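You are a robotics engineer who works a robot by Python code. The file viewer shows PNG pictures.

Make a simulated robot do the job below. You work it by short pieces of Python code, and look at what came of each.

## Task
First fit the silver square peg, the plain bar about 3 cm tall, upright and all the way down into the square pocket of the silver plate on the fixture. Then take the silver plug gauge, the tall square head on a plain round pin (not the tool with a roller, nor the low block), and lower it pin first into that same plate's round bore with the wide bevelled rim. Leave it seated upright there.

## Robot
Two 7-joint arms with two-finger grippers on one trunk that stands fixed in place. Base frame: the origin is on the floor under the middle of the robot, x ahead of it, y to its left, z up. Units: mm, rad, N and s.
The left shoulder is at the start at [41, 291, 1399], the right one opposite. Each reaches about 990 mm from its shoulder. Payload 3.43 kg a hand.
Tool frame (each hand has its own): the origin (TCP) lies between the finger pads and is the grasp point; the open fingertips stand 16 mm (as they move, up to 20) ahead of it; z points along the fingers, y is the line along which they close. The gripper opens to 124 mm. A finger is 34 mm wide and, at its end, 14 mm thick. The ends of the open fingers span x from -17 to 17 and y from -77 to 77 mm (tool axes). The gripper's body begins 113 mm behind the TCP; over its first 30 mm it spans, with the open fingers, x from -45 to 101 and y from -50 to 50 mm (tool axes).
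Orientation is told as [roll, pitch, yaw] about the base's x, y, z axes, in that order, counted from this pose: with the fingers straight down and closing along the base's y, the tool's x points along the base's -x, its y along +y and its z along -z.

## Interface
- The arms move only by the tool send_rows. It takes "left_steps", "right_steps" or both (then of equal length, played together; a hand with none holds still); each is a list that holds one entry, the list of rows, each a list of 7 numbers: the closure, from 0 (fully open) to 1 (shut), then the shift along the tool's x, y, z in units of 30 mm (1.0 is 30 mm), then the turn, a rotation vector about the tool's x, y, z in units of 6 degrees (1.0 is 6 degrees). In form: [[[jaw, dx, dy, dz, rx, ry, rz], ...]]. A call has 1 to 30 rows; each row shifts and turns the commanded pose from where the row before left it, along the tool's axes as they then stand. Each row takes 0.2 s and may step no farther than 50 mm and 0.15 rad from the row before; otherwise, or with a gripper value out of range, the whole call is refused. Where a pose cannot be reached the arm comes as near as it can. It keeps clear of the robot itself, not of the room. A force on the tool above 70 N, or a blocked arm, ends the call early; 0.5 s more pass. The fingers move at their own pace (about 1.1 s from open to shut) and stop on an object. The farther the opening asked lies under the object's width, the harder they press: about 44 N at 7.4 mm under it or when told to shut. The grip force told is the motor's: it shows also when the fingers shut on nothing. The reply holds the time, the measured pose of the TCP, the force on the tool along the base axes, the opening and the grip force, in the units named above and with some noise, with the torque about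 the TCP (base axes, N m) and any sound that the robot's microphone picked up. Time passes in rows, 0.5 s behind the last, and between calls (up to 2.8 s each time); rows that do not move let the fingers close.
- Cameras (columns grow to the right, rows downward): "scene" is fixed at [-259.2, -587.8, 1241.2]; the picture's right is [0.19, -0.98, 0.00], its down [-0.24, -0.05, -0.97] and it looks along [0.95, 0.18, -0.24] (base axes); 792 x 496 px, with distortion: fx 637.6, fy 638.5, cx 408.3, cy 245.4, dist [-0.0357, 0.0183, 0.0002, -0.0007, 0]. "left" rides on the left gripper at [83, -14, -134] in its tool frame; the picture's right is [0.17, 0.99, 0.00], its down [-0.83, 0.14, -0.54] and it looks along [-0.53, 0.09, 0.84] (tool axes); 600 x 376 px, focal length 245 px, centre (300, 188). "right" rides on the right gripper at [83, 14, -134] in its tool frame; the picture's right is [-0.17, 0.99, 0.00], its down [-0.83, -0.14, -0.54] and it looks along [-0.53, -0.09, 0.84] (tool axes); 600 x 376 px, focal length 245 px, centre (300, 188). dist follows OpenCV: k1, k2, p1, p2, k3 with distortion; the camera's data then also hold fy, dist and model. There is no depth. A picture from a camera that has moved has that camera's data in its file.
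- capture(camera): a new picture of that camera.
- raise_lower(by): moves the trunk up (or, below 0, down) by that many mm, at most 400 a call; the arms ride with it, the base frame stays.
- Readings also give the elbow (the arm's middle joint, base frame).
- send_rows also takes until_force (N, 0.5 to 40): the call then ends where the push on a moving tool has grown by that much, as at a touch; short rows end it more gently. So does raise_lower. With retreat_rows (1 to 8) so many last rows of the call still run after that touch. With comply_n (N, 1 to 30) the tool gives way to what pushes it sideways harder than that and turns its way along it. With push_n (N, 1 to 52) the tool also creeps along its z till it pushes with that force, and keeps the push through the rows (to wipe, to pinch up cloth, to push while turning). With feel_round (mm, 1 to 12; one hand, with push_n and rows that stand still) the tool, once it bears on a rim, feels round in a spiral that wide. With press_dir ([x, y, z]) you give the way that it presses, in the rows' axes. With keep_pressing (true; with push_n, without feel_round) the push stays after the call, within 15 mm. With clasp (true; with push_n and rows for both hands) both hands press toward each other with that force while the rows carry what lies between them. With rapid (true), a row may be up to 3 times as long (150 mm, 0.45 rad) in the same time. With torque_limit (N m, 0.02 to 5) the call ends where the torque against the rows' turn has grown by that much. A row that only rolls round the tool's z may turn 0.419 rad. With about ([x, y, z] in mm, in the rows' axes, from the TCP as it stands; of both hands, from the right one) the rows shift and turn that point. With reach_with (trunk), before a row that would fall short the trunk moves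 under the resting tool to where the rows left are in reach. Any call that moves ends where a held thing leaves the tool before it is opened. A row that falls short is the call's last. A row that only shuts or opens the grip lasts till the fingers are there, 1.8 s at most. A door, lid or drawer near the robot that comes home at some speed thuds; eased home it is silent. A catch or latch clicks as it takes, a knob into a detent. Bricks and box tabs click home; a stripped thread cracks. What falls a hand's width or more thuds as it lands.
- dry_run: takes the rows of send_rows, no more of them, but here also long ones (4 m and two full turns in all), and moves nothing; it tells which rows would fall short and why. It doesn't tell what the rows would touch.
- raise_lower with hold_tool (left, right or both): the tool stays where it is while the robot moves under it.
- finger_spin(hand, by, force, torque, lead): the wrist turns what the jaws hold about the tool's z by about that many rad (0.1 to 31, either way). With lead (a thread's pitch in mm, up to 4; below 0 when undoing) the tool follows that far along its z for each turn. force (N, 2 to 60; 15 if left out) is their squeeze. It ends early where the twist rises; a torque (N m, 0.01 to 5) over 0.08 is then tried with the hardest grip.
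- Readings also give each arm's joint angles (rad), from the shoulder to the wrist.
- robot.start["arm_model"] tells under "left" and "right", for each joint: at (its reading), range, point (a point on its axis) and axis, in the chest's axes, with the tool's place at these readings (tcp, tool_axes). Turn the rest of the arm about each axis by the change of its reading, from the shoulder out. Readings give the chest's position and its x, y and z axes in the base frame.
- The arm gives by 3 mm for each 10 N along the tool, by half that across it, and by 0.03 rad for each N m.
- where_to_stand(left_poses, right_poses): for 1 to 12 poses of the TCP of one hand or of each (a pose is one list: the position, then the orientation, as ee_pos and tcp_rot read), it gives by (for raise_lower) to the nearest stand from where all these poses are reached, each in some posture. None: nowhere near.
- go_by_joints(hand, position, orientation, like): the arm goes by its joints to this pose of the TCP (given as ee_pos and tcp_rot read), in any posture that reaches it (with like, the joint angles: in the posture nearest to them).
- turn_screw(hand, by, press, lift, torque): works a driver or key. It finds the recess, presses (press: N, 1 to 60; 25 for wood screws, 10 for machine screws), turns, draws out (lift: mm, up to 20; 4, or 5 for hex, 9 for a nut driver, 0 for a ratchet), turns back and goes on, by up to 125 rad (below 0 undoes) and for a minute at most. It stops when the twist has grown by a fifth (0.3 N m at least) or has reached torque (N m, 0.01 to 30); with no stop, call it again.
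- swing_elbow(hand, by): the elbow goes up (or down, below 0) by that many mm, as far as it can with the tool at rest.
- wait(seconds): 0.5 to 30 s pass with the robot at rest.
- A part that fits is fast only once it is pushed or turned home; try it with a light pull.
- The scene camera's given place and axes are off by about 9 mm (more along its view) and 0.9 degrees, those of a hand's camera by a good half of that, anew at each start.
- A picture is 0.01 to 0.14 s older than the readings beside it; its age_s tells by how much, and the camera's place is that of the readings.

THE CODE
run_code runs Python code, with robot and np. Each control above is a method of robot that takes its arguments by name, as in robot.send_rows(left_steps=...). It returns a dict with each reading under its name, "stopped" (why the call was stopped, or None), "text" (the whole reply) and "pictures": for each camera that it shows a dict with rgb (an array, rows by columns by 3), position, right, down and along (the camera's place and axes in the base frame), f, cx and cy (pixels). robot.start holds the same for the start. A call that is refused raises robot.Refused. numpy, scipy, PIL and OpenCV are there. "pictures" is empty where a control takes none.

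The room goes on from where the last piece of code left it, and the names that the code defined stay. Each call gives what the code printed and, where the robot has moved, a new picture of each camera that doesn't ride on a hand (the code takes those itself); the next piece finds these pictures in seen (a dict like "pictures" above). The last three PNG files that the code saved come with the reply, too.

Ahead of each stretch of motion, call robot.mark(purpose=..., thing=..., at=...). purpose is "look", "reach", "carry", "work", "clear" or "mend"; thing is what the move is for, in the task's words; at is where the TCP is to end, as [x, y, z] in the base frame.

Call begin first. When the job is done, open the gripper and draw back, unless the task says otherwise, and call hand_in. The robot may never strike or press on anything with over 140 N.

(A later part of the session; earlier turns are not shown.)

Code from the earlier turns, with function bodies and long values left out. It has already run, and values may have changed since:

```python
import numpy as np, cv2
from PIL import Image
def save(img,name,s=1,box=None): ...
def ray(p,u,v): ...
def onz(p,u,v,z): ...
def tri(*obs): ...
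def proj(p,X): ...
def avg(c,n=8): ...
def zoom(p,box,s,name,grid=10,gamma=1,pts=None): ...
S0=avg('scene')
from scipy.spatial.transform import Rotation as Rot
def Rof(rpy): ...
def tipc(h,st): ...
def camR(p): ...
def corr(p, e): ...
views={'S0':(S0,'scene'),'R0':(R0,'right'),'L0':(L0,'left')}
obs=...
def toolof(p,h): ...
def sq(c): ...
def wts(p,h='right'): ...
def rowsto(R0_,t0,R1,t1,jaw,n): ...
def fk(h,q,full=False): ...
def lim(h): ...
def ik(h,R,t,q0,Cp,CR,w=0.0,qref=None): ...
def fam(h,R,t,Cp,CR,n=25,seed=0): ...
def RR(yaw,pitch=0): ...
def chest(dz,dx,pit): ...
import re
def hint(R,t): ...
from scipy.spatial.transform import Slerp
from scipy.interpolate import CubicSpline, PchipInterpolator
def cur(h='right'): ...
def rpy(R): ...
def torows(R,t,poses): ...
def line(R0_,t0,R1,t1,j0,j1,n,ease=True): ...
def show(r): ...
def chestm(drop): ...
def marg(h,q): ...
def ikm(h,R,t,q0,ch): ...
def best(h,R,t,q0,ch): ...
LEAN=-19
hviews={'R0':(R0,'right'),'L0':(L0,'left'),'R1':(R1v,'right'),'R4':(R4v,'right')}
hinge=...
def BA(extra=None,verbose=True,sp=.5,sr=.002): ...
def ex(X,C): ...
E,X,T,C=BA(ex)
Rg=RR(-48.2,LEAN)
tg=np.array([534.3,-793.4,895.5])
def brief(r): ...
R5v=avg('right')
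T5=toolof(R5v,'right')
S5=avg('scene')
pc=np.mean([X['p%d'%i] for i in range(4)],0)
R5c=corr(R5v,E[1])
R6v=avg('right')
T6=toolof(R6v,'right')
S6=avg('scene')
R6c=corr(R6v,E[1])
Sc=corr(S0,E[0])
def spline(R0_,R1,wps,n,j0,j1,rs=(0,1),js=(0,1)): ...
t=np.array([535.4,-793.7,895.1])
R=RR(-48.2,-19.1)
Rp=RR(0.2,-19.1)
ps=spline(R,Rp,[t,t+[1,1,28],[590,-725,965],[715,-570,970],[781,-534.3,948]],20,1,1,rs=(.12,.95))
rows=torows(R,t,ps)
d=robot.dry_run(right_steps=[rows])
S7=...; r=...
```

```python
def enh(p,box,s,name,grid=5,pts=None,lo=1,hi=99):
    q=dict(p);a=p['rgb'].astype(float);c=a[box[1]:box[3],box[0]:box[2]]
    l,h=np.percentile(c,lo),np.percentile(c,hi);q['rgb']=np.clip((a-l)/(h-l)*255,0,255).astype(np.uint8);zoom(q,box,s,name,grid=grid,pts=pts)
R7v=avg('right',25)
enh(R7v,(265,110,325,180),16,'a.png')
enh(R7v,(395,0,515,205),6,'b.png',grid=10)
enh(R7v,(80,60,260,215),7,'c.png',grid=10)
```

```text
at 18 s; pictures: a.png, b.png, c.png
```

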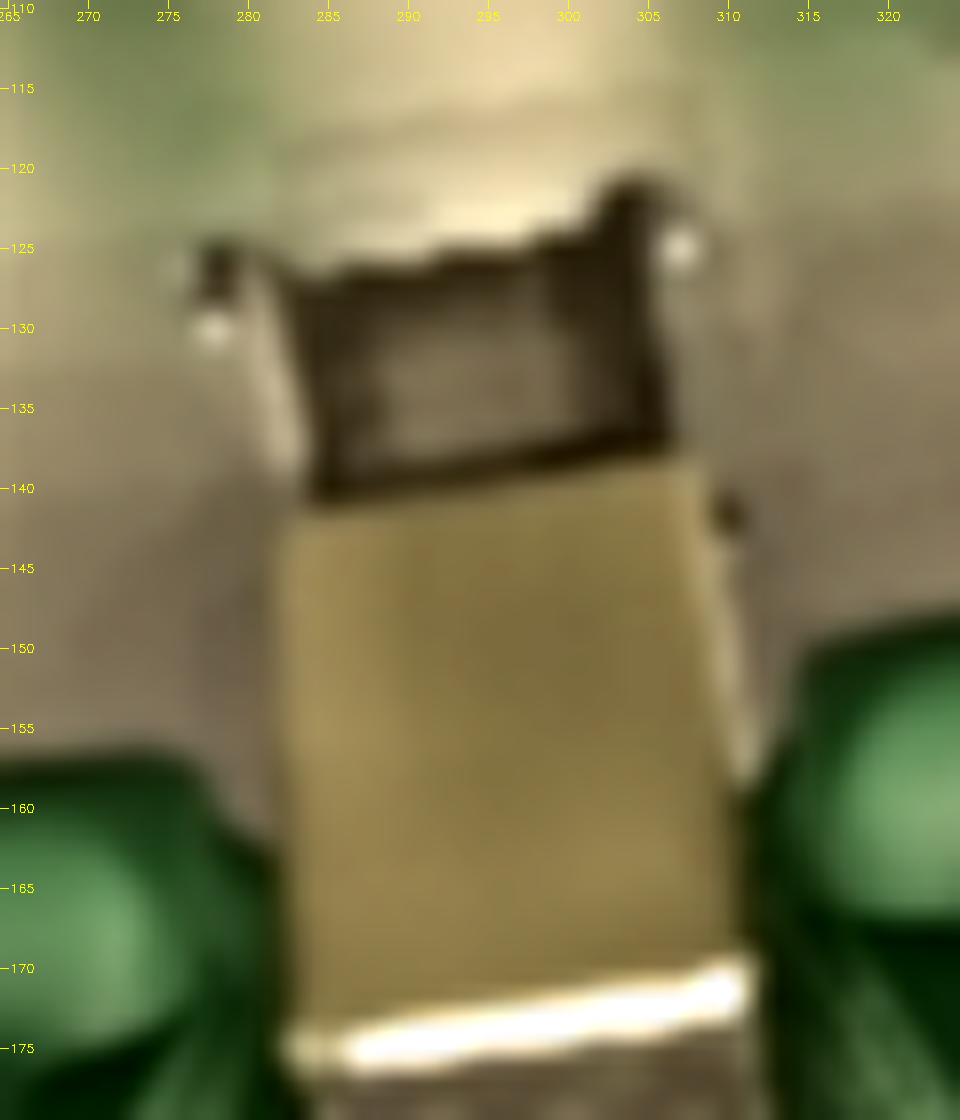

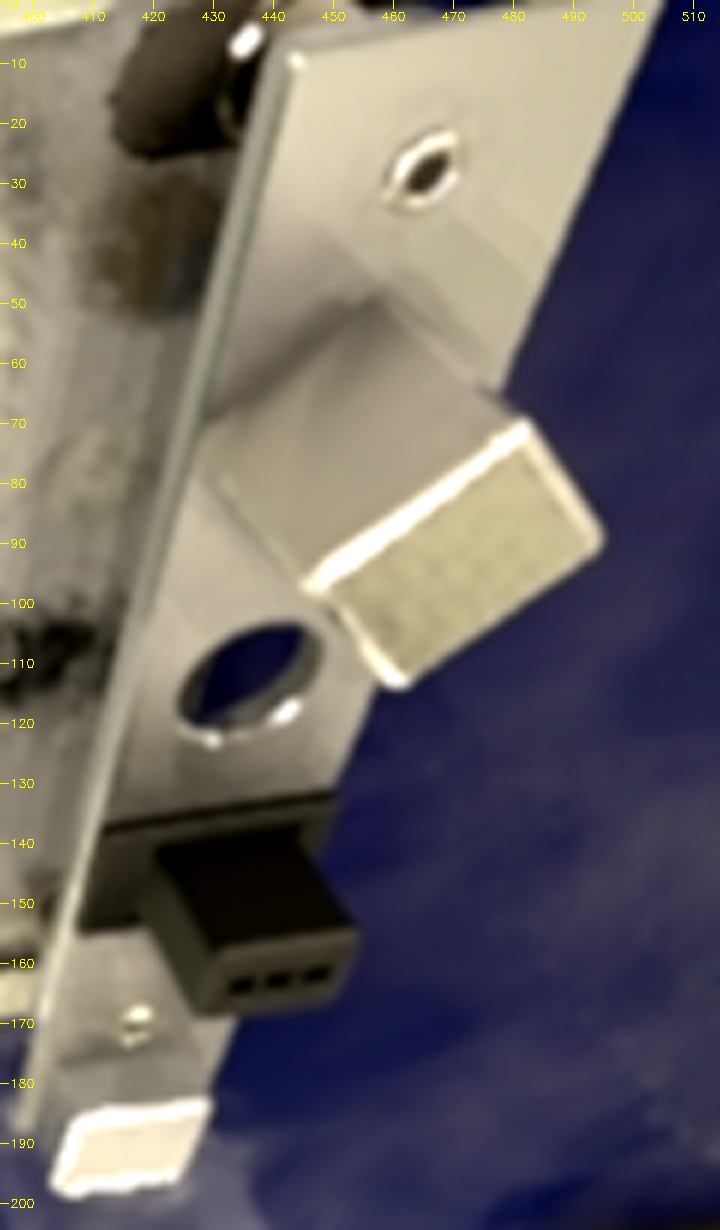

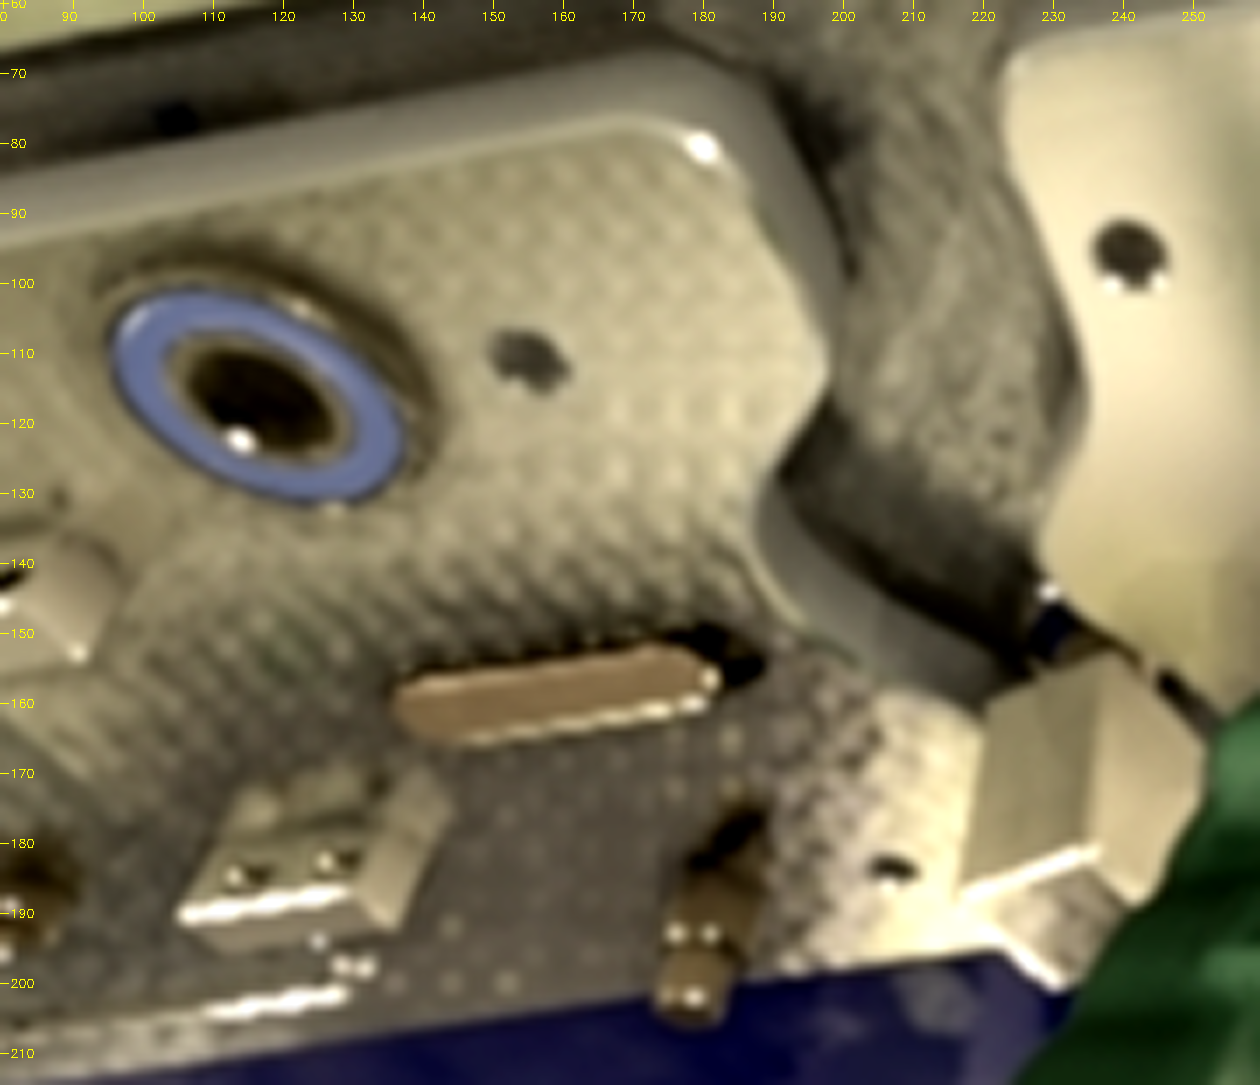

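```python
views['R7']=(R7v,'right');hviews['R7']=(R7v,'right')
views['R5']=(R5v,'right');hviews['R5']=(R5v,'right')
obs['p0']['R5']=(283,175.5);obs['p1']['R5']=(310.5,171);obs['p2']['R5']=(314,188.2);obs['p3']['R5']=(288,191.7)
obs['bore']['R7']=(284,87.6);obs['blue']['R7']=(116.7,116.4);obs['gauge']['R7']=(470.3,92.3);obs['low']['R7']=(415.8,190.7);obs['roller']['R7']=(233,190.8)
obs['h1']=dict(R7=(241,96.1),S0=(515,313),R0=(309,230.5))
obs['h2']=dict(R7=(360,75.2),S0=(466,310.7),R0=(344,225.7),L0=(11.3,189.3))
obs['h3']=dict(R7=(155,111.2),S0=(553.7,315.5),R1=(468.7,31.5))
obs['rs']=dict(R7=(465,28),S0=(430.7,307.5),L0=(36.7,186.3),R0=(369.2,219))
obs['g0']=dict(R7=(482,70.7),L0=(36,207.5),S0=(426,288))
obs['g1']=dict(R7=(446.5,97.2),L0=(23.7,199.7))
obs['rackhole']=dict(R7=(436.5,112.7),L0=(48.7,211.5))
hinge+=[]
def ex2(X,C): return ex(X,C)+[(X['bore'][2]-X[k][2])/.4 for k in('h1','h2')]
obs['g0'].pop('S0')
E,X,T,C=BA(ex2,verbose=['bore','pocket','small','gauge','roller','low','blue','h1','h2','h3','rs','g0','g1','rackhole','p0','p1','p2','p3','rackc','basec','basec2'])
c=C['R7'];zp=X['bore'][2]
print('T7',T['R7'][1],rpy(T['R7'][0]))
for nm,uv in dict(relFR=(279,127.3),relFL=(304.5,123.5),relBL=(308.5,142),fe1=(285,126.8),fe2=(300,124.4),l1=(282,130),l2=(283.5,138),l1o=(279.8,130),l2o=(281,138),r1=(305.3,128),r2=(306.7,136),b1=(268,88),b2=(300,87),b3=(283,72.3),b4=(285,102)).items():
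    print(nm,onz(c,*uv,zp).round(1))
pc=np.mean([X['p%d'%i] for i in range(4)],0);print(pc,sq([X['p%d'%i] for i in range(4)]))
```

```text
cost 79.8009657149747 154
[[-4.7856 -5.3645 -2.9803  0.009  -0.0012  0.0059]
 [-0.7167  0.4263 -2.4581  0.0042  0.0023  0.0035]
 [-0.7848  0.1613 -7.3715  0.0027  0.0095  0.0018]]
[[1.5319 1.7607 0.8841 0.0018 0.0017 0.0009]
 [0.2945 0.8991 0.8027 0.0019 0.0017 0.0015]
 [0.3494 0.948  0.8872 0.0029 0.0024 0.0023]]
hinge [  12.87777928   38.20227162 -105.14731268]
{'R0': [-0.392, -0.037, 0.211, -0.0, 0.0, 0.0], 'L0': [0.057, -0.1, -0.33, 0.001, 0.001, 0.0], 'R1': [0.1, 0.118, -0.071, 0.0, -0.0, -0.0], 'R4': [0.509, 0.126, 0.123, 0.0, -0.0, 0.0], 'R7': [0.05, -0.04, 0.126, 0.001, 0.0, -0.001], 'R5': [-0.3, -0.109, -0.12, 0.0, 0.0, -0.0]}
basec [ 689.5 -416.9  872.9] [1.3 0.8 1.3] {'S0': [-0.3, 0.3], 'R0': [-0.2, 0.0], 'L0': [-0.1, 0.2]}
rackc [ 708.5 -411.3  899.7] [1.4 0.8 1.4] {'S0': [-0.7, 0.4], 'R0': [-0.4, 0.3], 'L0': [-0.3, 0.2]}
bore [ 741.  -534.5  892.8] [1.  0.6 1.2] {'S0': [-0.1, 0.2], 'R0': [0.1, -0.5], 'R7': [-0.0, 0.1]}
pocket [ 781.2 -534.2  892.7] [2.  0.9 1.3] {'S0': [0.2, -0.1], 'R0': [0.2, -0.1]}
small [ 823.9 -534.6  892.6] [1.6 0.8 1.3] {'S0': [0.2, -0.3], 'R0': [0.0, 0.6], 'R1': [-0.1, -0.3]}
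gauge [ 743.4 -429.5  928.2] [1.  0.6 1.2] {'S0': [0.2, -0.1], 'R0': [-0.3, -0.9], 'L0': [0.1, 0.1], 'R7': [0.1, 0.1]}
roller [ 801.6 -589.3  925.1] [1.4 0.7 1.3] {'S0': [0.2, -0.2], 'R0': [0.2, 0.1], 'R1': [-0.2, -0.1], 'R7': [0.1, -0.0]}
low [ 854.2 -430.5  913.7] [1.5 0.7 1.3] {'S0': [0.4, 0.1], 'R0': [0.3, 0.0], 'L0': [0.0, -0.0], 'R7': [0.1, 0.0]}
blue [ 738.6 -653.1  895.6] [1.  0.7 1.1] {'S0': [0.4, 0.2], 'R0': [0.1, 0.1], 'R1': [-0.1, 0.1], 'R4': [0.2, -0.2], 'R7': [-0.0, 0.0]}
p0 [ 522.9 -793.4  890.6] [0.7 0.7 1.1] {'S0': [-0.1, 0.0], 'R1': [-0.1, 0.1], 'R4': [0.4, -0.1], 'R0': [-1.1, -0.7], 'R5': [0.1, 0.0]}
p1 [ 536.1 -781.3  890.5] [0.8 0.7 1.1] {'S0': [-0.3, 0.1], 'R1': [0.2, -0.3], 'R4': [0.0, 0.1], 'R0': [-0.7, -0.1], 'R5': [0.0, 0.1]}
p2 [ 548.  -794.3  890.6] [0.8 0.7 1.1] {'S0': [0.1, -0.1], 'R1': [0.6, -0.2], 'R4': [-0.1, 0.1], 'R0': [-0.1, 0.1], 'R5': [-0.1, -0.1]}
p3 [ 534.1 -806.3  890.6] [0.8 0.8 1.1] {'S0': [0.1, -0.0], 'R1': [0.0, 0.1], 'R4': [0.2, -0.2], 'R0': [0.0, 0.3], 'R5': [-0.2, -0.1]}
basec2 [ 691.5 -891.2  872.9] [1.7 1.2 1.3] {'S0': [-0.2, -0.0], 'R1': [-0.3, 0.3]}
h1 [ 741.4 -564.7  892.8] [1.1 0.6 1.3] {'R7': [-0.1, -0.0], 'S0': [-0.0, 0.2], 'R0': [0.3, 0.3]}
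h2 [ 741.5 -483.6  892.8] [1.  0.6 1.2] {'R7': [-0.3, -0.2], 'S0': [-0.3, -0.4], 'R0': [0.0, 0.6], 'L0': [0.3, -0.1]}
h3 [ 741.1 -627.1  892.9] [1.1 0.7 1.3] {'R7': [0.0, -0.2], 'S0': [0.1, -0.1], 'R1': [0.2, 0.3]}
rs [ 720.4 -428.3  901.5] [1.  0.6 1.2] {'R7': [0.1, 0.1], 'S0': [0.1, 0.1], 'L0': [-0.1, -0.1], 'R0': [-0.1, -0.5]}
g0 [ 737.3 -421.1  919. ] [1.  0.7 1.2] {'R7': [0.1, 0.3], 'L0': [0.0, -6.9]}
g1 [ 746.9 -439.6  923.9] [1.1 0.7 1.2] {'R7': [-0.1, -0.3], 'L0': [-0.0, 5.7]}
rackhole [ 775.8 -428.3  901.4] [1.2 0.7 1.3] {'R7': [0.0, 0.0], 'L0': [0.0, -0.1]}
T7 [ 779.19024564 -532.81802052  948.41635925] [  0.35 -19.43   0.18]
relFR [ 772.2 -544.8  892.8]
relFL [ 772.6 -524.8  892.8]
relBL [ 791.8 -524.   892.8]
fe1 [ 772.7 -540.1  892.8]
fe2 [ 772.8 -528.3  892.8]
l1 [ 775.3 -543.1  892.8]
l2 [ 783.4 -543.5  892.8]
l1o [ 774.9 -544.7  892.8]
l2o [ 783.  -545.5  892.8]
r1 [ 777.  -524.7  892.8]
r2 [ 785.2 -524.7  892.8]
b1 [ 739.2 -545.1  892.8]
b2 [ 742.5 -523.7  892.8]
b3 [ 730.6 -533.   892.8]
b4 [ 751.6 -535.9  892.8]
[ 535.27975394 -793.8339304   890.55694962] (array([ 535.3, -793.8]), array([17.9, 17.6, 18.3, 17.1]), array([42.6, 42.3, 41.1, 40.8]))
at 18 s; pictures: none, as the robot has not moved
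```

```python
obs.pop('g0');obs.pop('g1')
E,X,T,C=BA(ex2,verbose=['bore','pocket','small','gauge','roller','h1','h2','h3','rs','rackhole'])
pc=np.mean([X['p%d'%i] for i in range(4)],0)
R5_,t5=T['R5'];R7_,t7=T['R7']
PegR=R5_.T@Rot.from_euler('z',-48.25,degrees=True).as_matrix();Pegt=R5_.T@(pc-t5)
pR=R7_@PegR;pt=R7_@Pegt+t7
print('peg top',pt.round(2),'bottom',(pt-pR[:,2]*30.6).round(2),'rpy',Rot.from_matrix(pR).as_euler('xyz',degrees=True).round(2))
def drawl(p,c,box,s,name,segs,lo=1,hi=99):
    a=p['rgb'][box[1]:box[3],box[0]:box[2]].astype(float);l,h=np.percentile(a,lo),np.percentile(a,hi)
    a=cv2.resize(np.clip((a-l)/(h-l)*255,0,255).astype(np.uint8),None,fx=s,fy=s,interpolation=cv2.INTER_CUBIC).copy()
    for pts,col in segs:
        uv=(proj(c,np.array(pts))-box[:2]+.5)*s
        cv2.polylines(a,[np.round(uv).astype(np.int32)],False,col,1,cv2.LINE_AA)
    Image.fromarray(a).save(name)
def sqp(c,R,h,z=0): return [c+R@np.array([x*h,y*h,z]) for x,y in((-1,-1),(-1,1),(1,1),(1,-1),(-1,-1))]
def circ(c,r): return [np.array(c)+r*np.array([np.cos(a),np.sin(a),0]) for a in np.linspace(0,2*np.pi,40)]
PK=np.array([782.5,-534.4,X['bore'][2]])
segs=[(sqp(pt,pR,9.7,-.8),(255,0,0)),(sqp(pt,pR,9.7,-29.8),(255,0,0)),(sqp(PK,np.eye(3),10,-.8),(0,255,255)),(circ(X['bore'],10.8),(0,255,255))]
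drawl(R7v,C['R7'],(255,65,335,200),9,'a.png',segs)
drawl(S7,C['S0'],(480,268,520,320),20,'b.png',segs)
```

```text
cost 36.26564842630796 152
[[-4.7904 -5.392  -2.9892  0.009  -0.0012  0.0059]
 [-0.7198  0.4332 -2.4585  0.0042  0.0023  0.0035]
 [-0.7858  0.168  -7.3653  0.0027  0.0095  0.0019]]
[[1.5316 1.7607 0.8839 0.0018 0.0017 0.0009]
 [0.2945 0.8989 0.8025 0.0019 0.0017 0.0015]
 [0.3493 0.9477 0.8869 0.0029 0.0024 0.0023]]
hinge [  12.87310981   38.20122981 -105.15248562]
{'R0': [-0.39, -0.038, 0.212, -0.0, 0.0, 0.0], 'L0': [0.06, -0.098, -0.33, 0.001, 0.001, 0.0], 'R1': [0.101, 0.116, -0.071, 0.0, -0.0, -0.0], 'R4': [0.513, 0.123, 0.119, 0.0, -0.0, 0.0], 'R7': [0.041, -0.037, 0.13, 0.001, 0.0, -0.001], 'R5': [-0.299, -0.107, -0.121, 0.0, 0.0, -0.0]}
bore [ 741.  -534.5  892.7] [1.  0.6 1.2] {'S0': [-0.1, 0.2], 'R0': [0.1, -0.5], 'R7': [-0.0, 0.1]}
pocket [ 781.3 -534.2  892.7] [2.  0.9 1.3] {'S0': [0.2, -0.1], 'R0': [0.2, -0.1]}
small [ 823.9 -534.6  892.6] [1.6 0.8 1.3] {'S0': [0.2, -0.3], 'R0': [0.0, 0.6], 'R1': [-0.1, -0.3]}
gauge [ 743.4 -429.4  928.1] [1.  0.6 1.2] {'S0': [0.2, -0.1], 'R0': [-0.3, -0.9], 'L0': [0.1, 0.1], 'R7': [0.1, 0.1]}
roller [ 801.6 -589.3  925.1] [1.4 0.7 1.3] {'S0': [0.2, -0.2], 'R0': [0.2, 0.1], 'R1': [-0.2, -0.1], 'R7': [0.1, -0.0]}
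h1 [ 741.5 -564.7  892.8] [1.1 0.6 1.3] {'R7': [-0.1, -0.0], 'S0': [-0.0, 0.2], 'R0': [0.3, 0.3]}
h2 [ 741.5 -483.6  892.8] [1.  0.6 1.2] {'R7': [-0.3, -0.2], 'S0': [-0.3, -0.4], 'R0': [0.1, 0.6], 'L0': [0.3, -0.1]}
h3 [ 741.1 -627.1  892.9] [1.1 0.7 1.3] {'R7': [0.0, -0.2], 'S0': [0.1, -0.1], 'R1': [0.2, 0.3]}
rs [ 720.4 -428.3  901.5] [1.  0.6 1.2] {'R7': [0.1, 0.1], 'S0': [0.1, 0.1], 'L0': [-0.1, -0.1], 'R0': [-0.1, -0.5]}
rackhole [ 775.8 -428.3  901.4] [1.2 0.7 1.3] {'R7': [0.0, 0.0], 'L0': [0.0, -0.1]}
peg top [ 779.49 -533.49  944.45] bottom [ 779.67 -533.27  913.85] rpy [ 0.42 -0.34  0.32]
at 18 s; pictures: a.png, b.png
```

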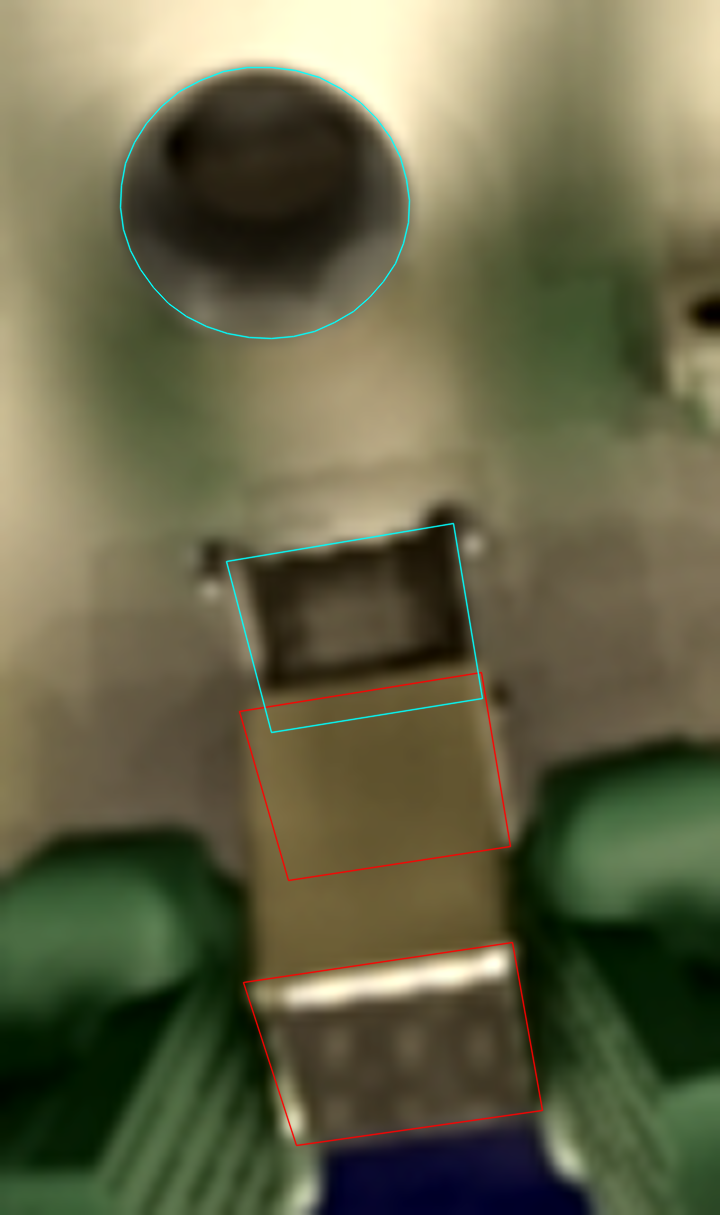

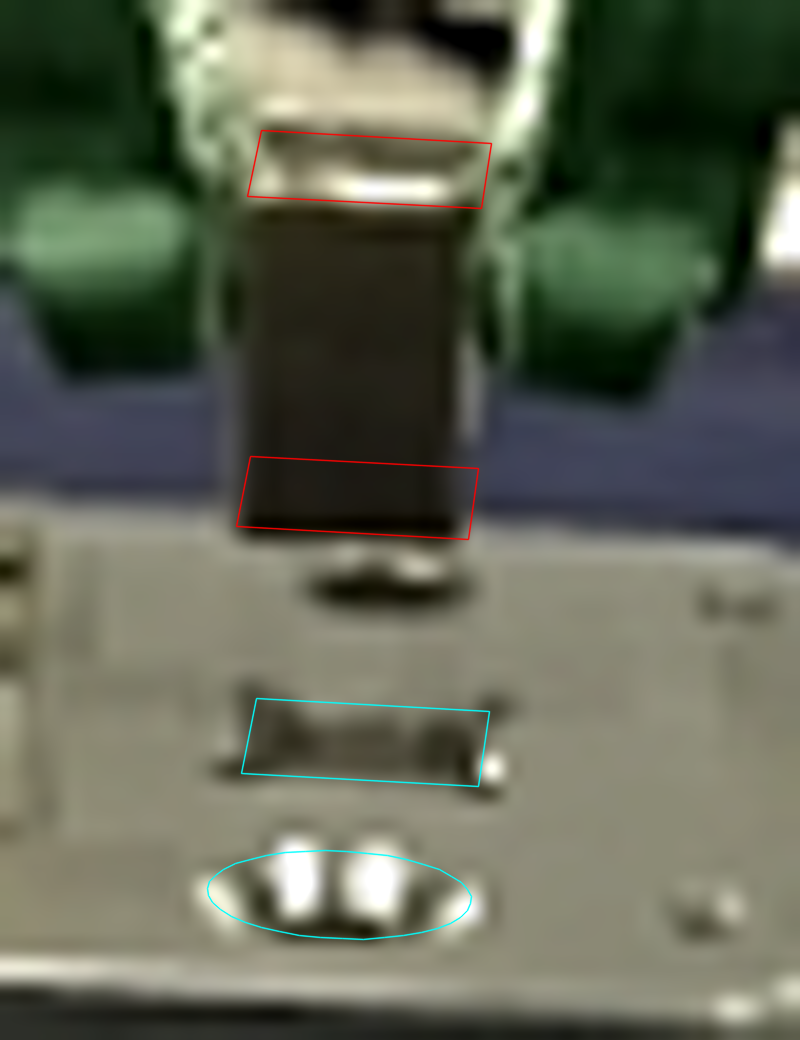

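```python
R7_,t7=T['R7']
Rt=np.eye(3)@PegR.T;Rt=Rot.from_euler('z',0.05,degrees=True).as_matrix()@Rt
PH=31.0
def toolfor(bottom): return np.array(bottom)+[0,0,PH]-Rt@Pegt
tt=toolfor([782.5,-534.4,892.7+3]);print(tt,rpy(Rt))
rows=torows(R7_,t7,line(R7_,t7,Rt,tt,1,1,4))
robot.mark(purpose='carry',thing='silver square peg',at=[782,-534,913])
r=robot.send_rows(right_steps=[rows]);brief(r)
R8v=avg('right',20);T8=toolof(R8v,'right');print(T8[1],rpy(T8[0]));S8=avg('scene')
enh(R8v,(230,70,380,200),8,'a.png',grid=10)
enh(S8,(475,275,525,325),18,'b.png')
```

```text
[ 782.22020225 -533.69264433  930.67164188] [ -0.1  -19.09   0.07]
stopped None {'t': 18.8, 'right_ee_pos': [783.3, -534.2, 930.5], 'right_tcp_rot': [-0.006, -0.329, 0.003], 'right_wrist_force': [0.3, 0.5, -0.1], 'right_moment': [0.0, 0.0, 0.0], 'right_grip_width': 19.3, 'right_grasp_force': 43.5, 'right_joint angles': [-0.559, 2.515, 0.562, 1.058, -0.721, 0.485, 2.178], 'chest position': [76.6, 0.3, 1209.8]}
[ 782.68335307 -534.51739419  930.20780911] [ -0.32 -18.96  -0.08]
at 19 s; pictures: scene, a.png, b.png
```

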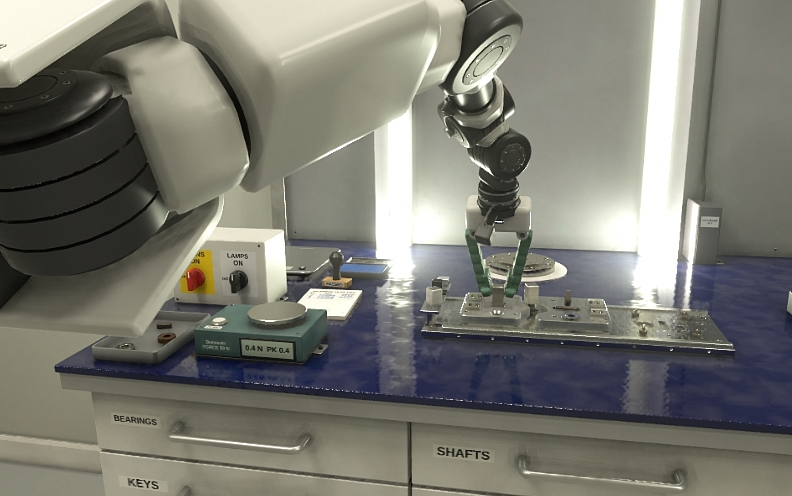

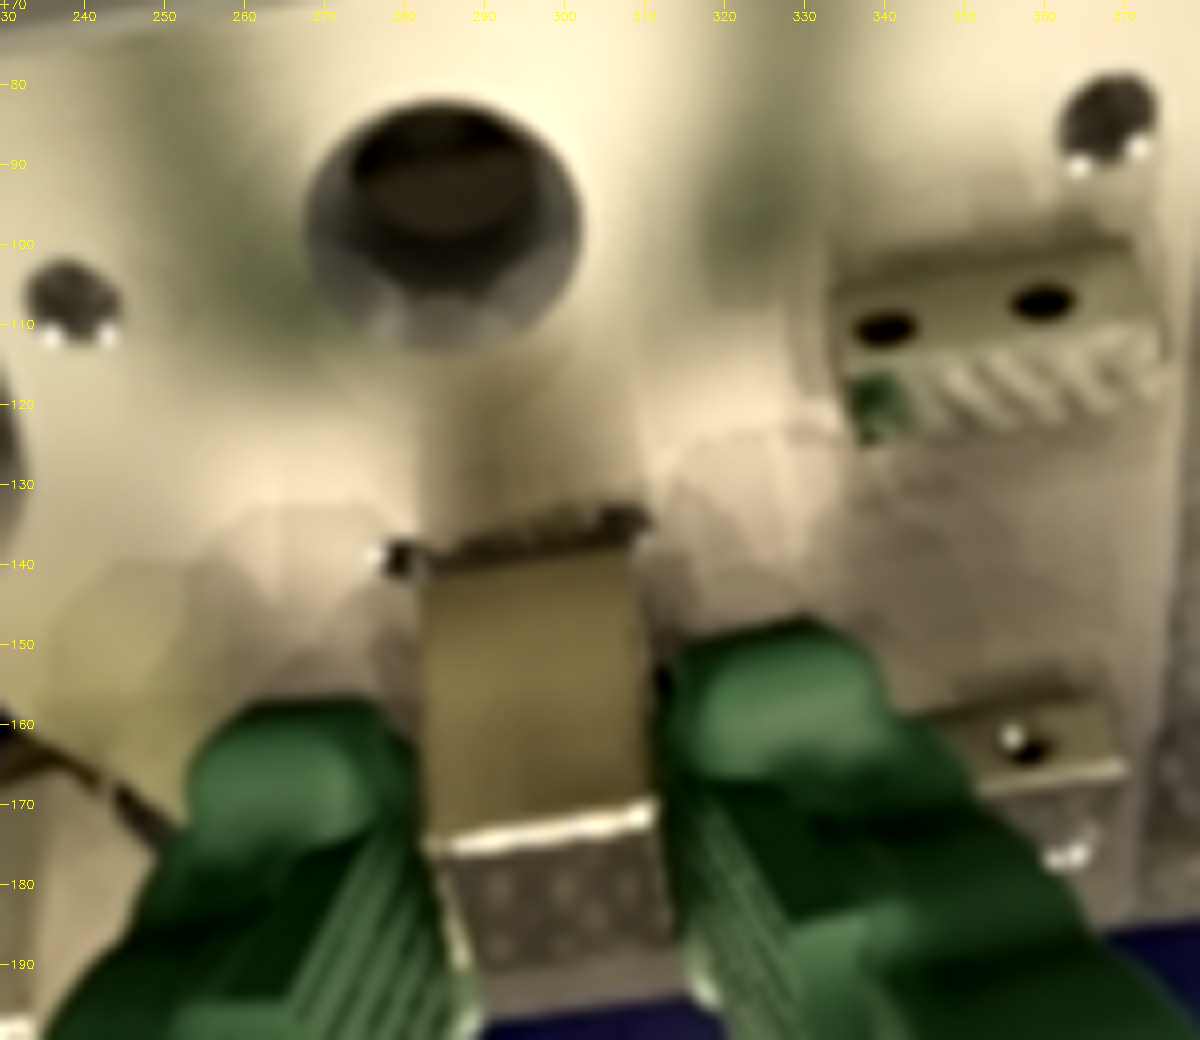

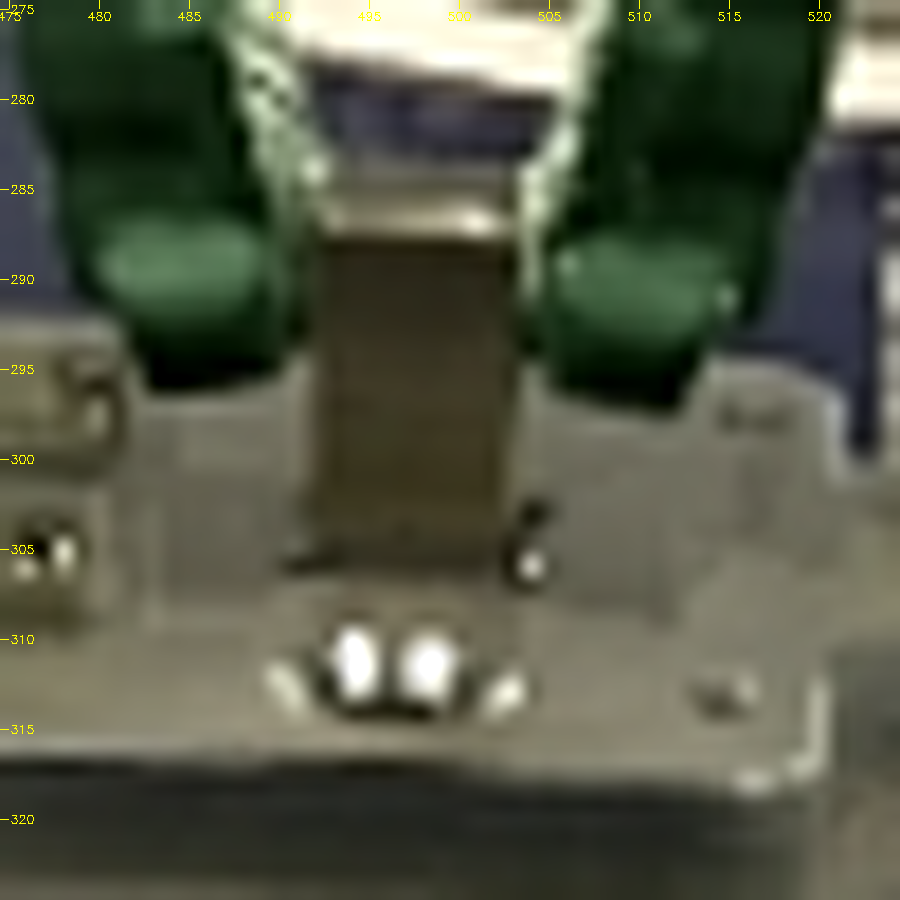

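```python
views['R8']=(R8v,'right');hviews['R8']=(R8v,'right')
obs['h1']['R8']=(238.5,107.2);obs['h2']['R8']=(368,85);obs['bore']['R8']=(284.9,98.2)
obs['bh1']=dict(R7=(334.5,99),R8=(340.2,110.5),S0=(477,304.7));obs['bh2']=dict(R7=(352.6,96),R8=(359.8,107.2),S0=(469.9,304.3))
obs['bh3']=dict(R7=(351,149.5),R8=(357.7,162.7),S0=(472.3,296))
E,X,T,C=BA(ex2,verbose=['bore','h1','h2','bh1','bh2','bh3'])
pc=np.mean([X['p%d'%i] for i in range(4)],0);R5_,t5=T['R5'];R8_,t8=T['R8']
PegR=R5_.T@Rot.from_euler('z',-48.25,degrees=True).as_matrix();Pegt=R5_.T@(pc-t5)
pR=R8_@PegR;pt=R8_@Pegt+t8;zp=X['bore'][2]
print(t8,'peg top',pt.round(2),'bottom',(pt-pR[:,2]*31).round(2),'rpy',Rot.from_matrix(pR).as_euler('xyz',degrees=True).round(2))
print('block corners',[onz(C['R8'],*uv,zp+9).round(1) for uv in((335,116),(337.5,125),(374,110))],onz(C['R8'],333.5,105,zp))
PK=np.array([782.5,-534.4,zp])
segs=[(sqp(pt,pR,9.7,-.8),(255,0,0)),(sqp(pt,pR,9.7,-30.2),(255,0,0)),(sqp(PK,np.eye(3),10,-.8),(0,255,255)),(circ(X['bore'],10.8),(0,255,255))]
drawl(R8v,C['R8'],(265,120,325,195),14,'a.png',segs)
enh(R8v,(265,120,325,195),14,'b.png')
```

```text
cost 37.95764340847537 167
[[-5.2663 -5.1512 -2.9794  0.0094 -0.0004  0.0057]
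 [-0.5902  0.6524 -2.2983  0.0038  0.0019  0.0039]
 [-0.8093  0.3851 -7.1606  0.0019  0.0092  0.0021]]
[[1.5094 1.7172 0.8841 0.0017 0.0016 0.0009]
 [0.2841 0.8787 0.7911 0.0019 0.0017 0.0014]
 [0.3477 0.9287 0.876  0.0028 0.0024 0.0023]]
hinge [  12.52454283   38.22041797 -105.14161944]
{'R0': [-0.43, -0.087, 0.282, -0.0, 0.0, 0.0], 'L0': [0.113, -0.146, -0.365, 0.001, 0.001, 0.0], 'R1': [0.1, 0.113, -0.041, 0.0, -0.0, -0.0], 'R4': [0.533, 0.078, 0.076, 0.0, -0.0, 0.0], 'R7': [0.148, -0.375, 0.162, 0.0, 0.0, -0.001], 'R5': [-0.309, -0.106, -0.133, 0.0, 0.0, -0.0], 'R8': [-0.131, 0.507, -0.038, 0.0, 0.0, 0.0]}
bore [ 741.4 -534.9  892.8] [0.9 0.5 1.2] {'S0': [-0.1, 0.2], 'R0': [0.1, -0.6], 'R7': [-0.2, 0.1], 'R8': [0.1, 0.1]}
h1 [ 741.9 -565.   892.8] [1.  0.5 1.2] {'R7': [-0.1, -0.1], 'S0': [-0.1, 0.2], 'R0': [0.3, 0.3], 'R8': [0.0, 0.0]}
h2 [ 742.1 -483.9  892.8] [0.9 0.5 1.2] {'R7': [-0.3, 0.0], 'S0': [-0.4, -0.4], 'R0': [0.1, 0.6], 'L0': [0.3, -0.0], 'R8': [-0.0, -0.2]}
bh1 [ 751.5 -502.1  900.4] [1.2 0.5 1.6] {'R7': [0.0, -0.0], 'R8': [0.0, 0.0], 'S0': [0.2, 0.0]}
bh2 [ 751.6 -490.   900.4] [1.2 0.5 1.6] {'R7': [-0.1, -0.0], 'R8': [0.1, 0.0], 'S0': [0.0, 0.0]}
bh3 [ 803.2 -489.8  898.2] [1.9 0.6 1.8] {'R7': [0.2, 0.0], 'R8': [-0.0, -0.1], 'S0': [0.3, 0.1]}
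[ 782.55228791 -534.01051753  930.16949527] peg top [ 783.31 -534.75  926.17] bottom [ 783.23 -534.86  895.17] rpy [-0.2   0.14 -0.17]
block corners [array([ 753.9, -505.7,  901.8]), array([ 761.1, -504.4,  901.8]), array([ 754.3, -481.6,  901.8])] [ 751.95153614 -505.3039866   892.79496177]
at 19 s; pictures: a.png, b.png
```

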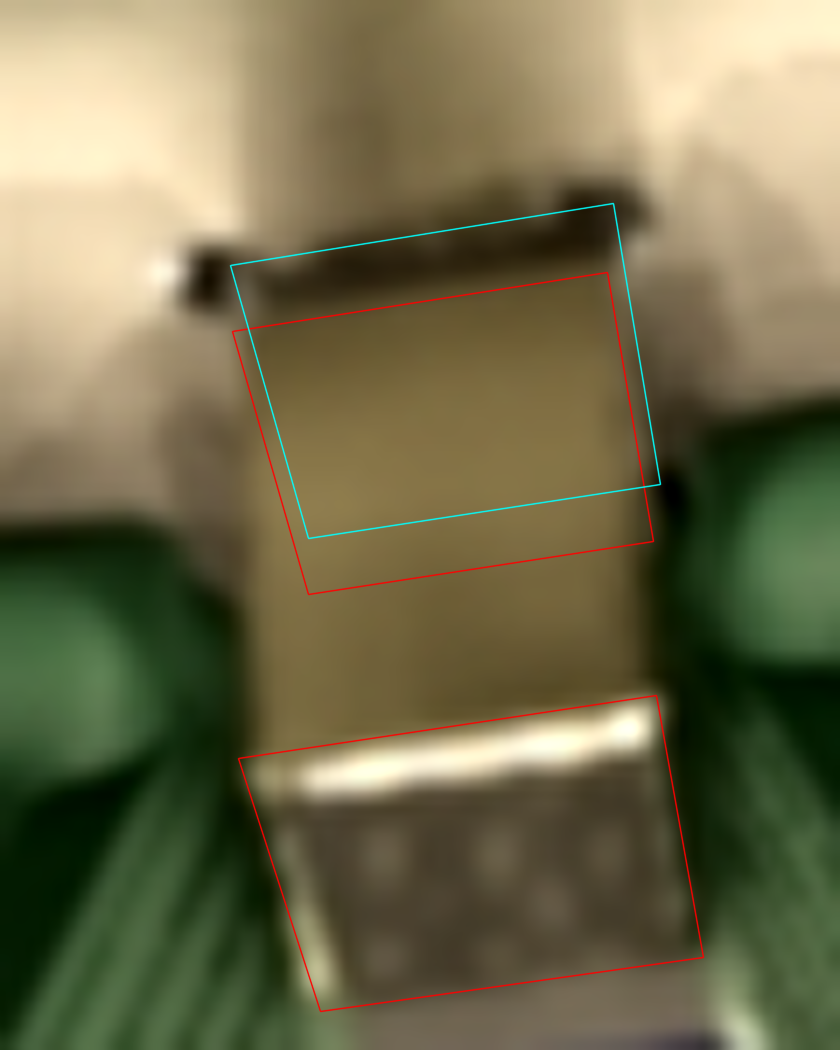

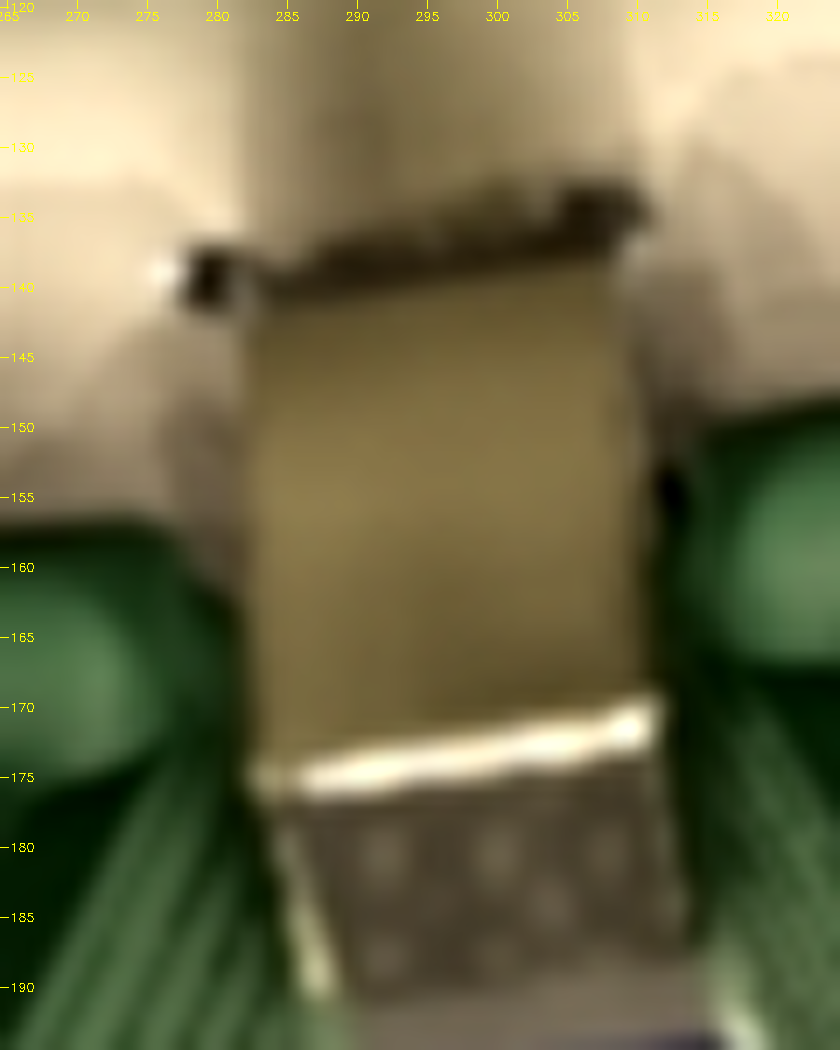

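```python
def shift_rows(R,d,n,jaw):
    v=R.T@np.array(d,float)/n/30
    return [[float(jaw)]+[float(a) for a in v]+[0,0,0] for i in range(n)]
rows=shift_rows(R8_,[-.2,0,-2],1,1)+shift_rows(R8_,[0,0,-18],7,1)
r=robot.send_rows(right_steps=[rows],until_force=8);brief(r)
R9v=avg('right',12);T9=toolof(R9v,'right');print(T9[1],rpy(T9[0]));S9=avg('scene')
enh(R9v,(230,80,380,210),8,'a.png',grid=10)
enh(S9,(475,275,525,325),18,'b.png')
```

```text
stopped stopped in row 5 (right hand): the force on the tool changed by as much as was asked; the commanded pose now lies on the row's line, as far along as the tool got {'t': 20.3, 'right_ee_pos': [781.6, -534.8, 928.1], 'right_tcp_rot': [-0.005, -0.332, 0.003], 'right_wrist_force': [0.2, -0.1, 1.9], 'right_moment': [0.03, -0.01, 0.01], 'right_grip_width': 19.3, 'right_grasp_force': 43.8, 'right_joint angles': [-0.564, 2.513, 0.564, 1.058, -0.717, 0.48, 2.18], 'chest position': [76.2, 0.5, 1209.8]}
["stopped in row 5 (right hand): the force on the tool changed by as much as was asked; the commanded pose now lies on the row's line, as far along as the tool got"]
[ 781.59521665 -533.75234584  927.66837841] [ -0.22 -18.95  -0.02]
at 20 s; pictures: scene, a.png, b.png
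```

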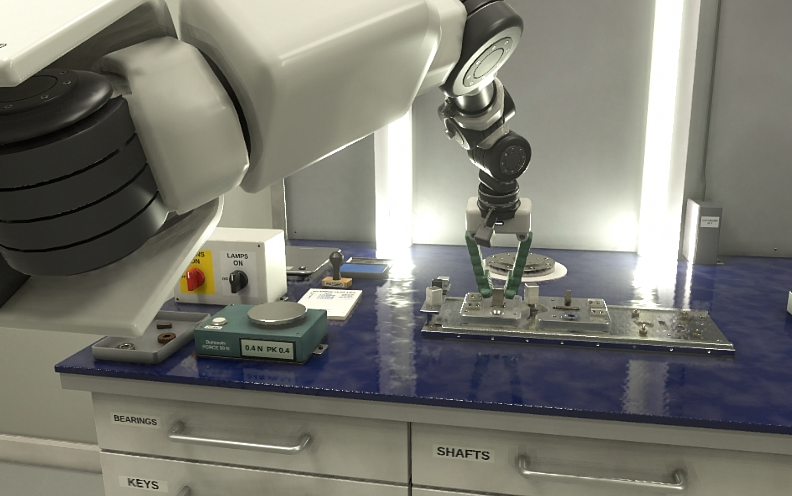

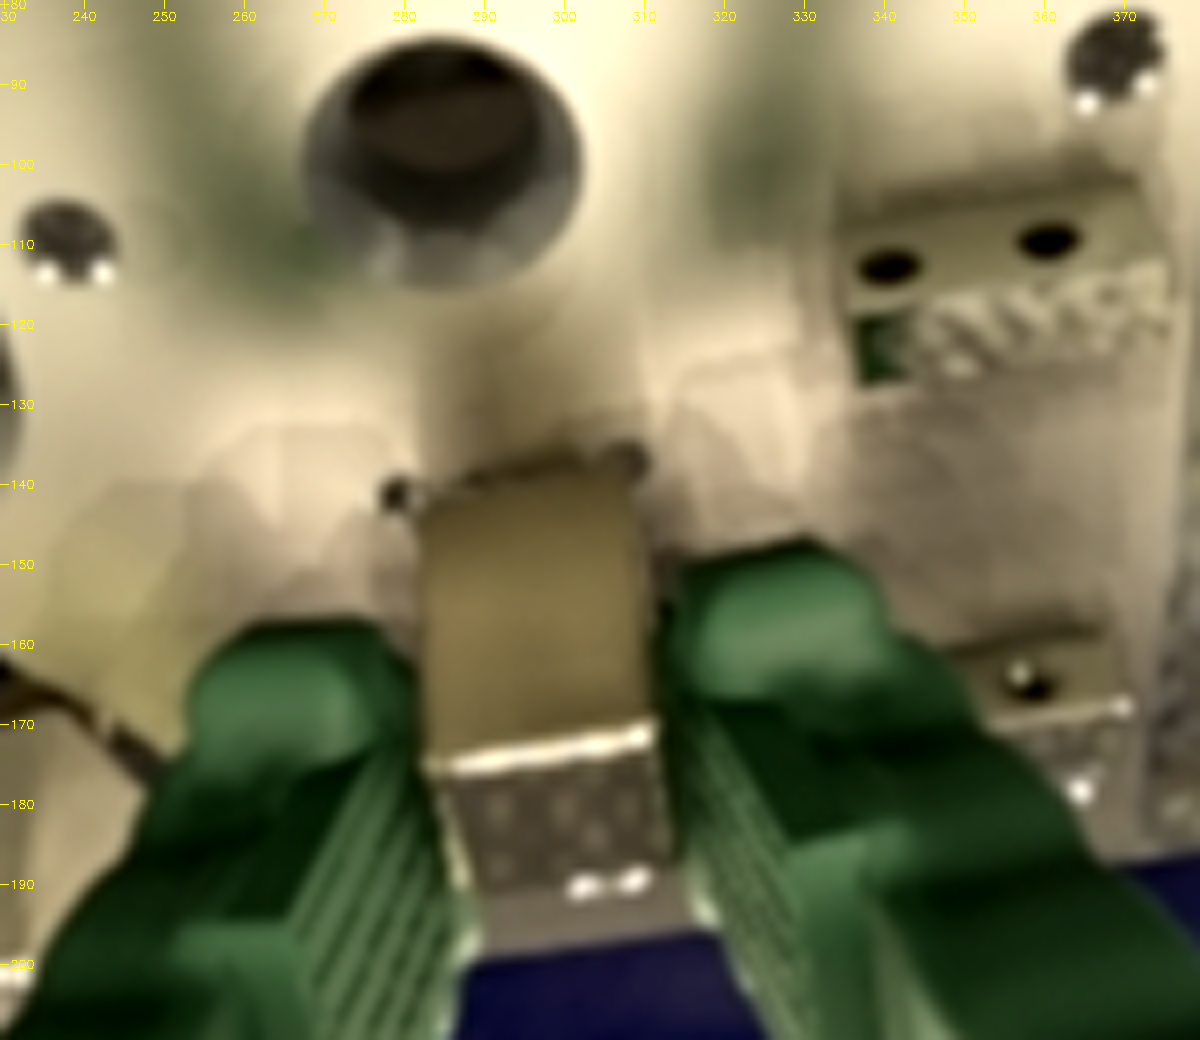

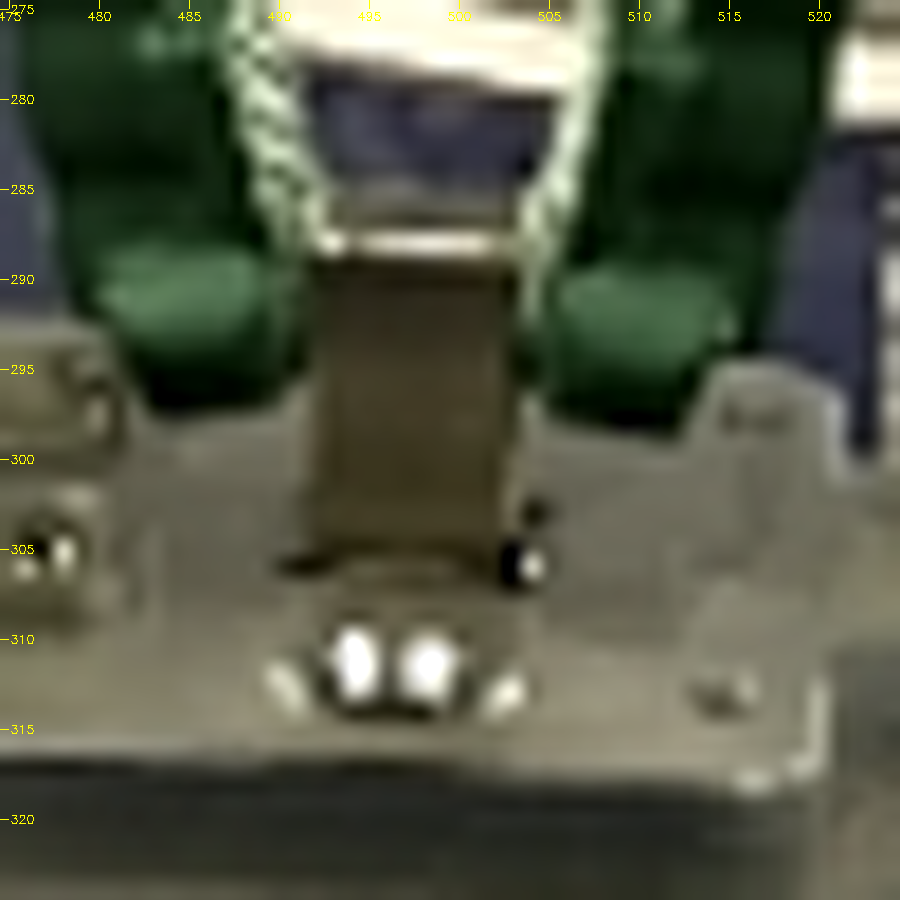

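```python
R9_,t9=T9
rows=shift_rows(R9_,[.35,-.9,-.6],2,1)+shift_rows(R9_,[0,0,-1.2],1,1)+[[1,0,0,0,0,0,0]]*3
r=robot.send_rows(right_steps=[rows]);brief(r)
R10v=avg('right',12);T10=toolof(R10v,'right');print(T10[1],rpy(T10[0]))
enh(R10v,(230,80,380,210),8,'a.png',grid=10)
```

```text
stopped None {'t': 21.5, 'right_ee_pos': [783.1, -533.2, 928.1], 'right_tcp_rot': [-0.005, -0.332, 0.003], 'right_wrist_force': [0.4, 0.9, 4.2], 'right_moment': [0.01, 0.0, 0.0], 'right_grip_width': 19.3, 'right_grasp_force': 44.1, 'right_joint angles': [-0.565, 2.515, 0.564, 1.052, -0.717, 0.485, 2.176], 'chest position': [76.1, 0.6, 1209.8]}
[ 782.72517865 -534.74049351  927.88103958] [ -0.23 -18.91  -0.  ]
at 22 s; pictures: scene, a.png
```

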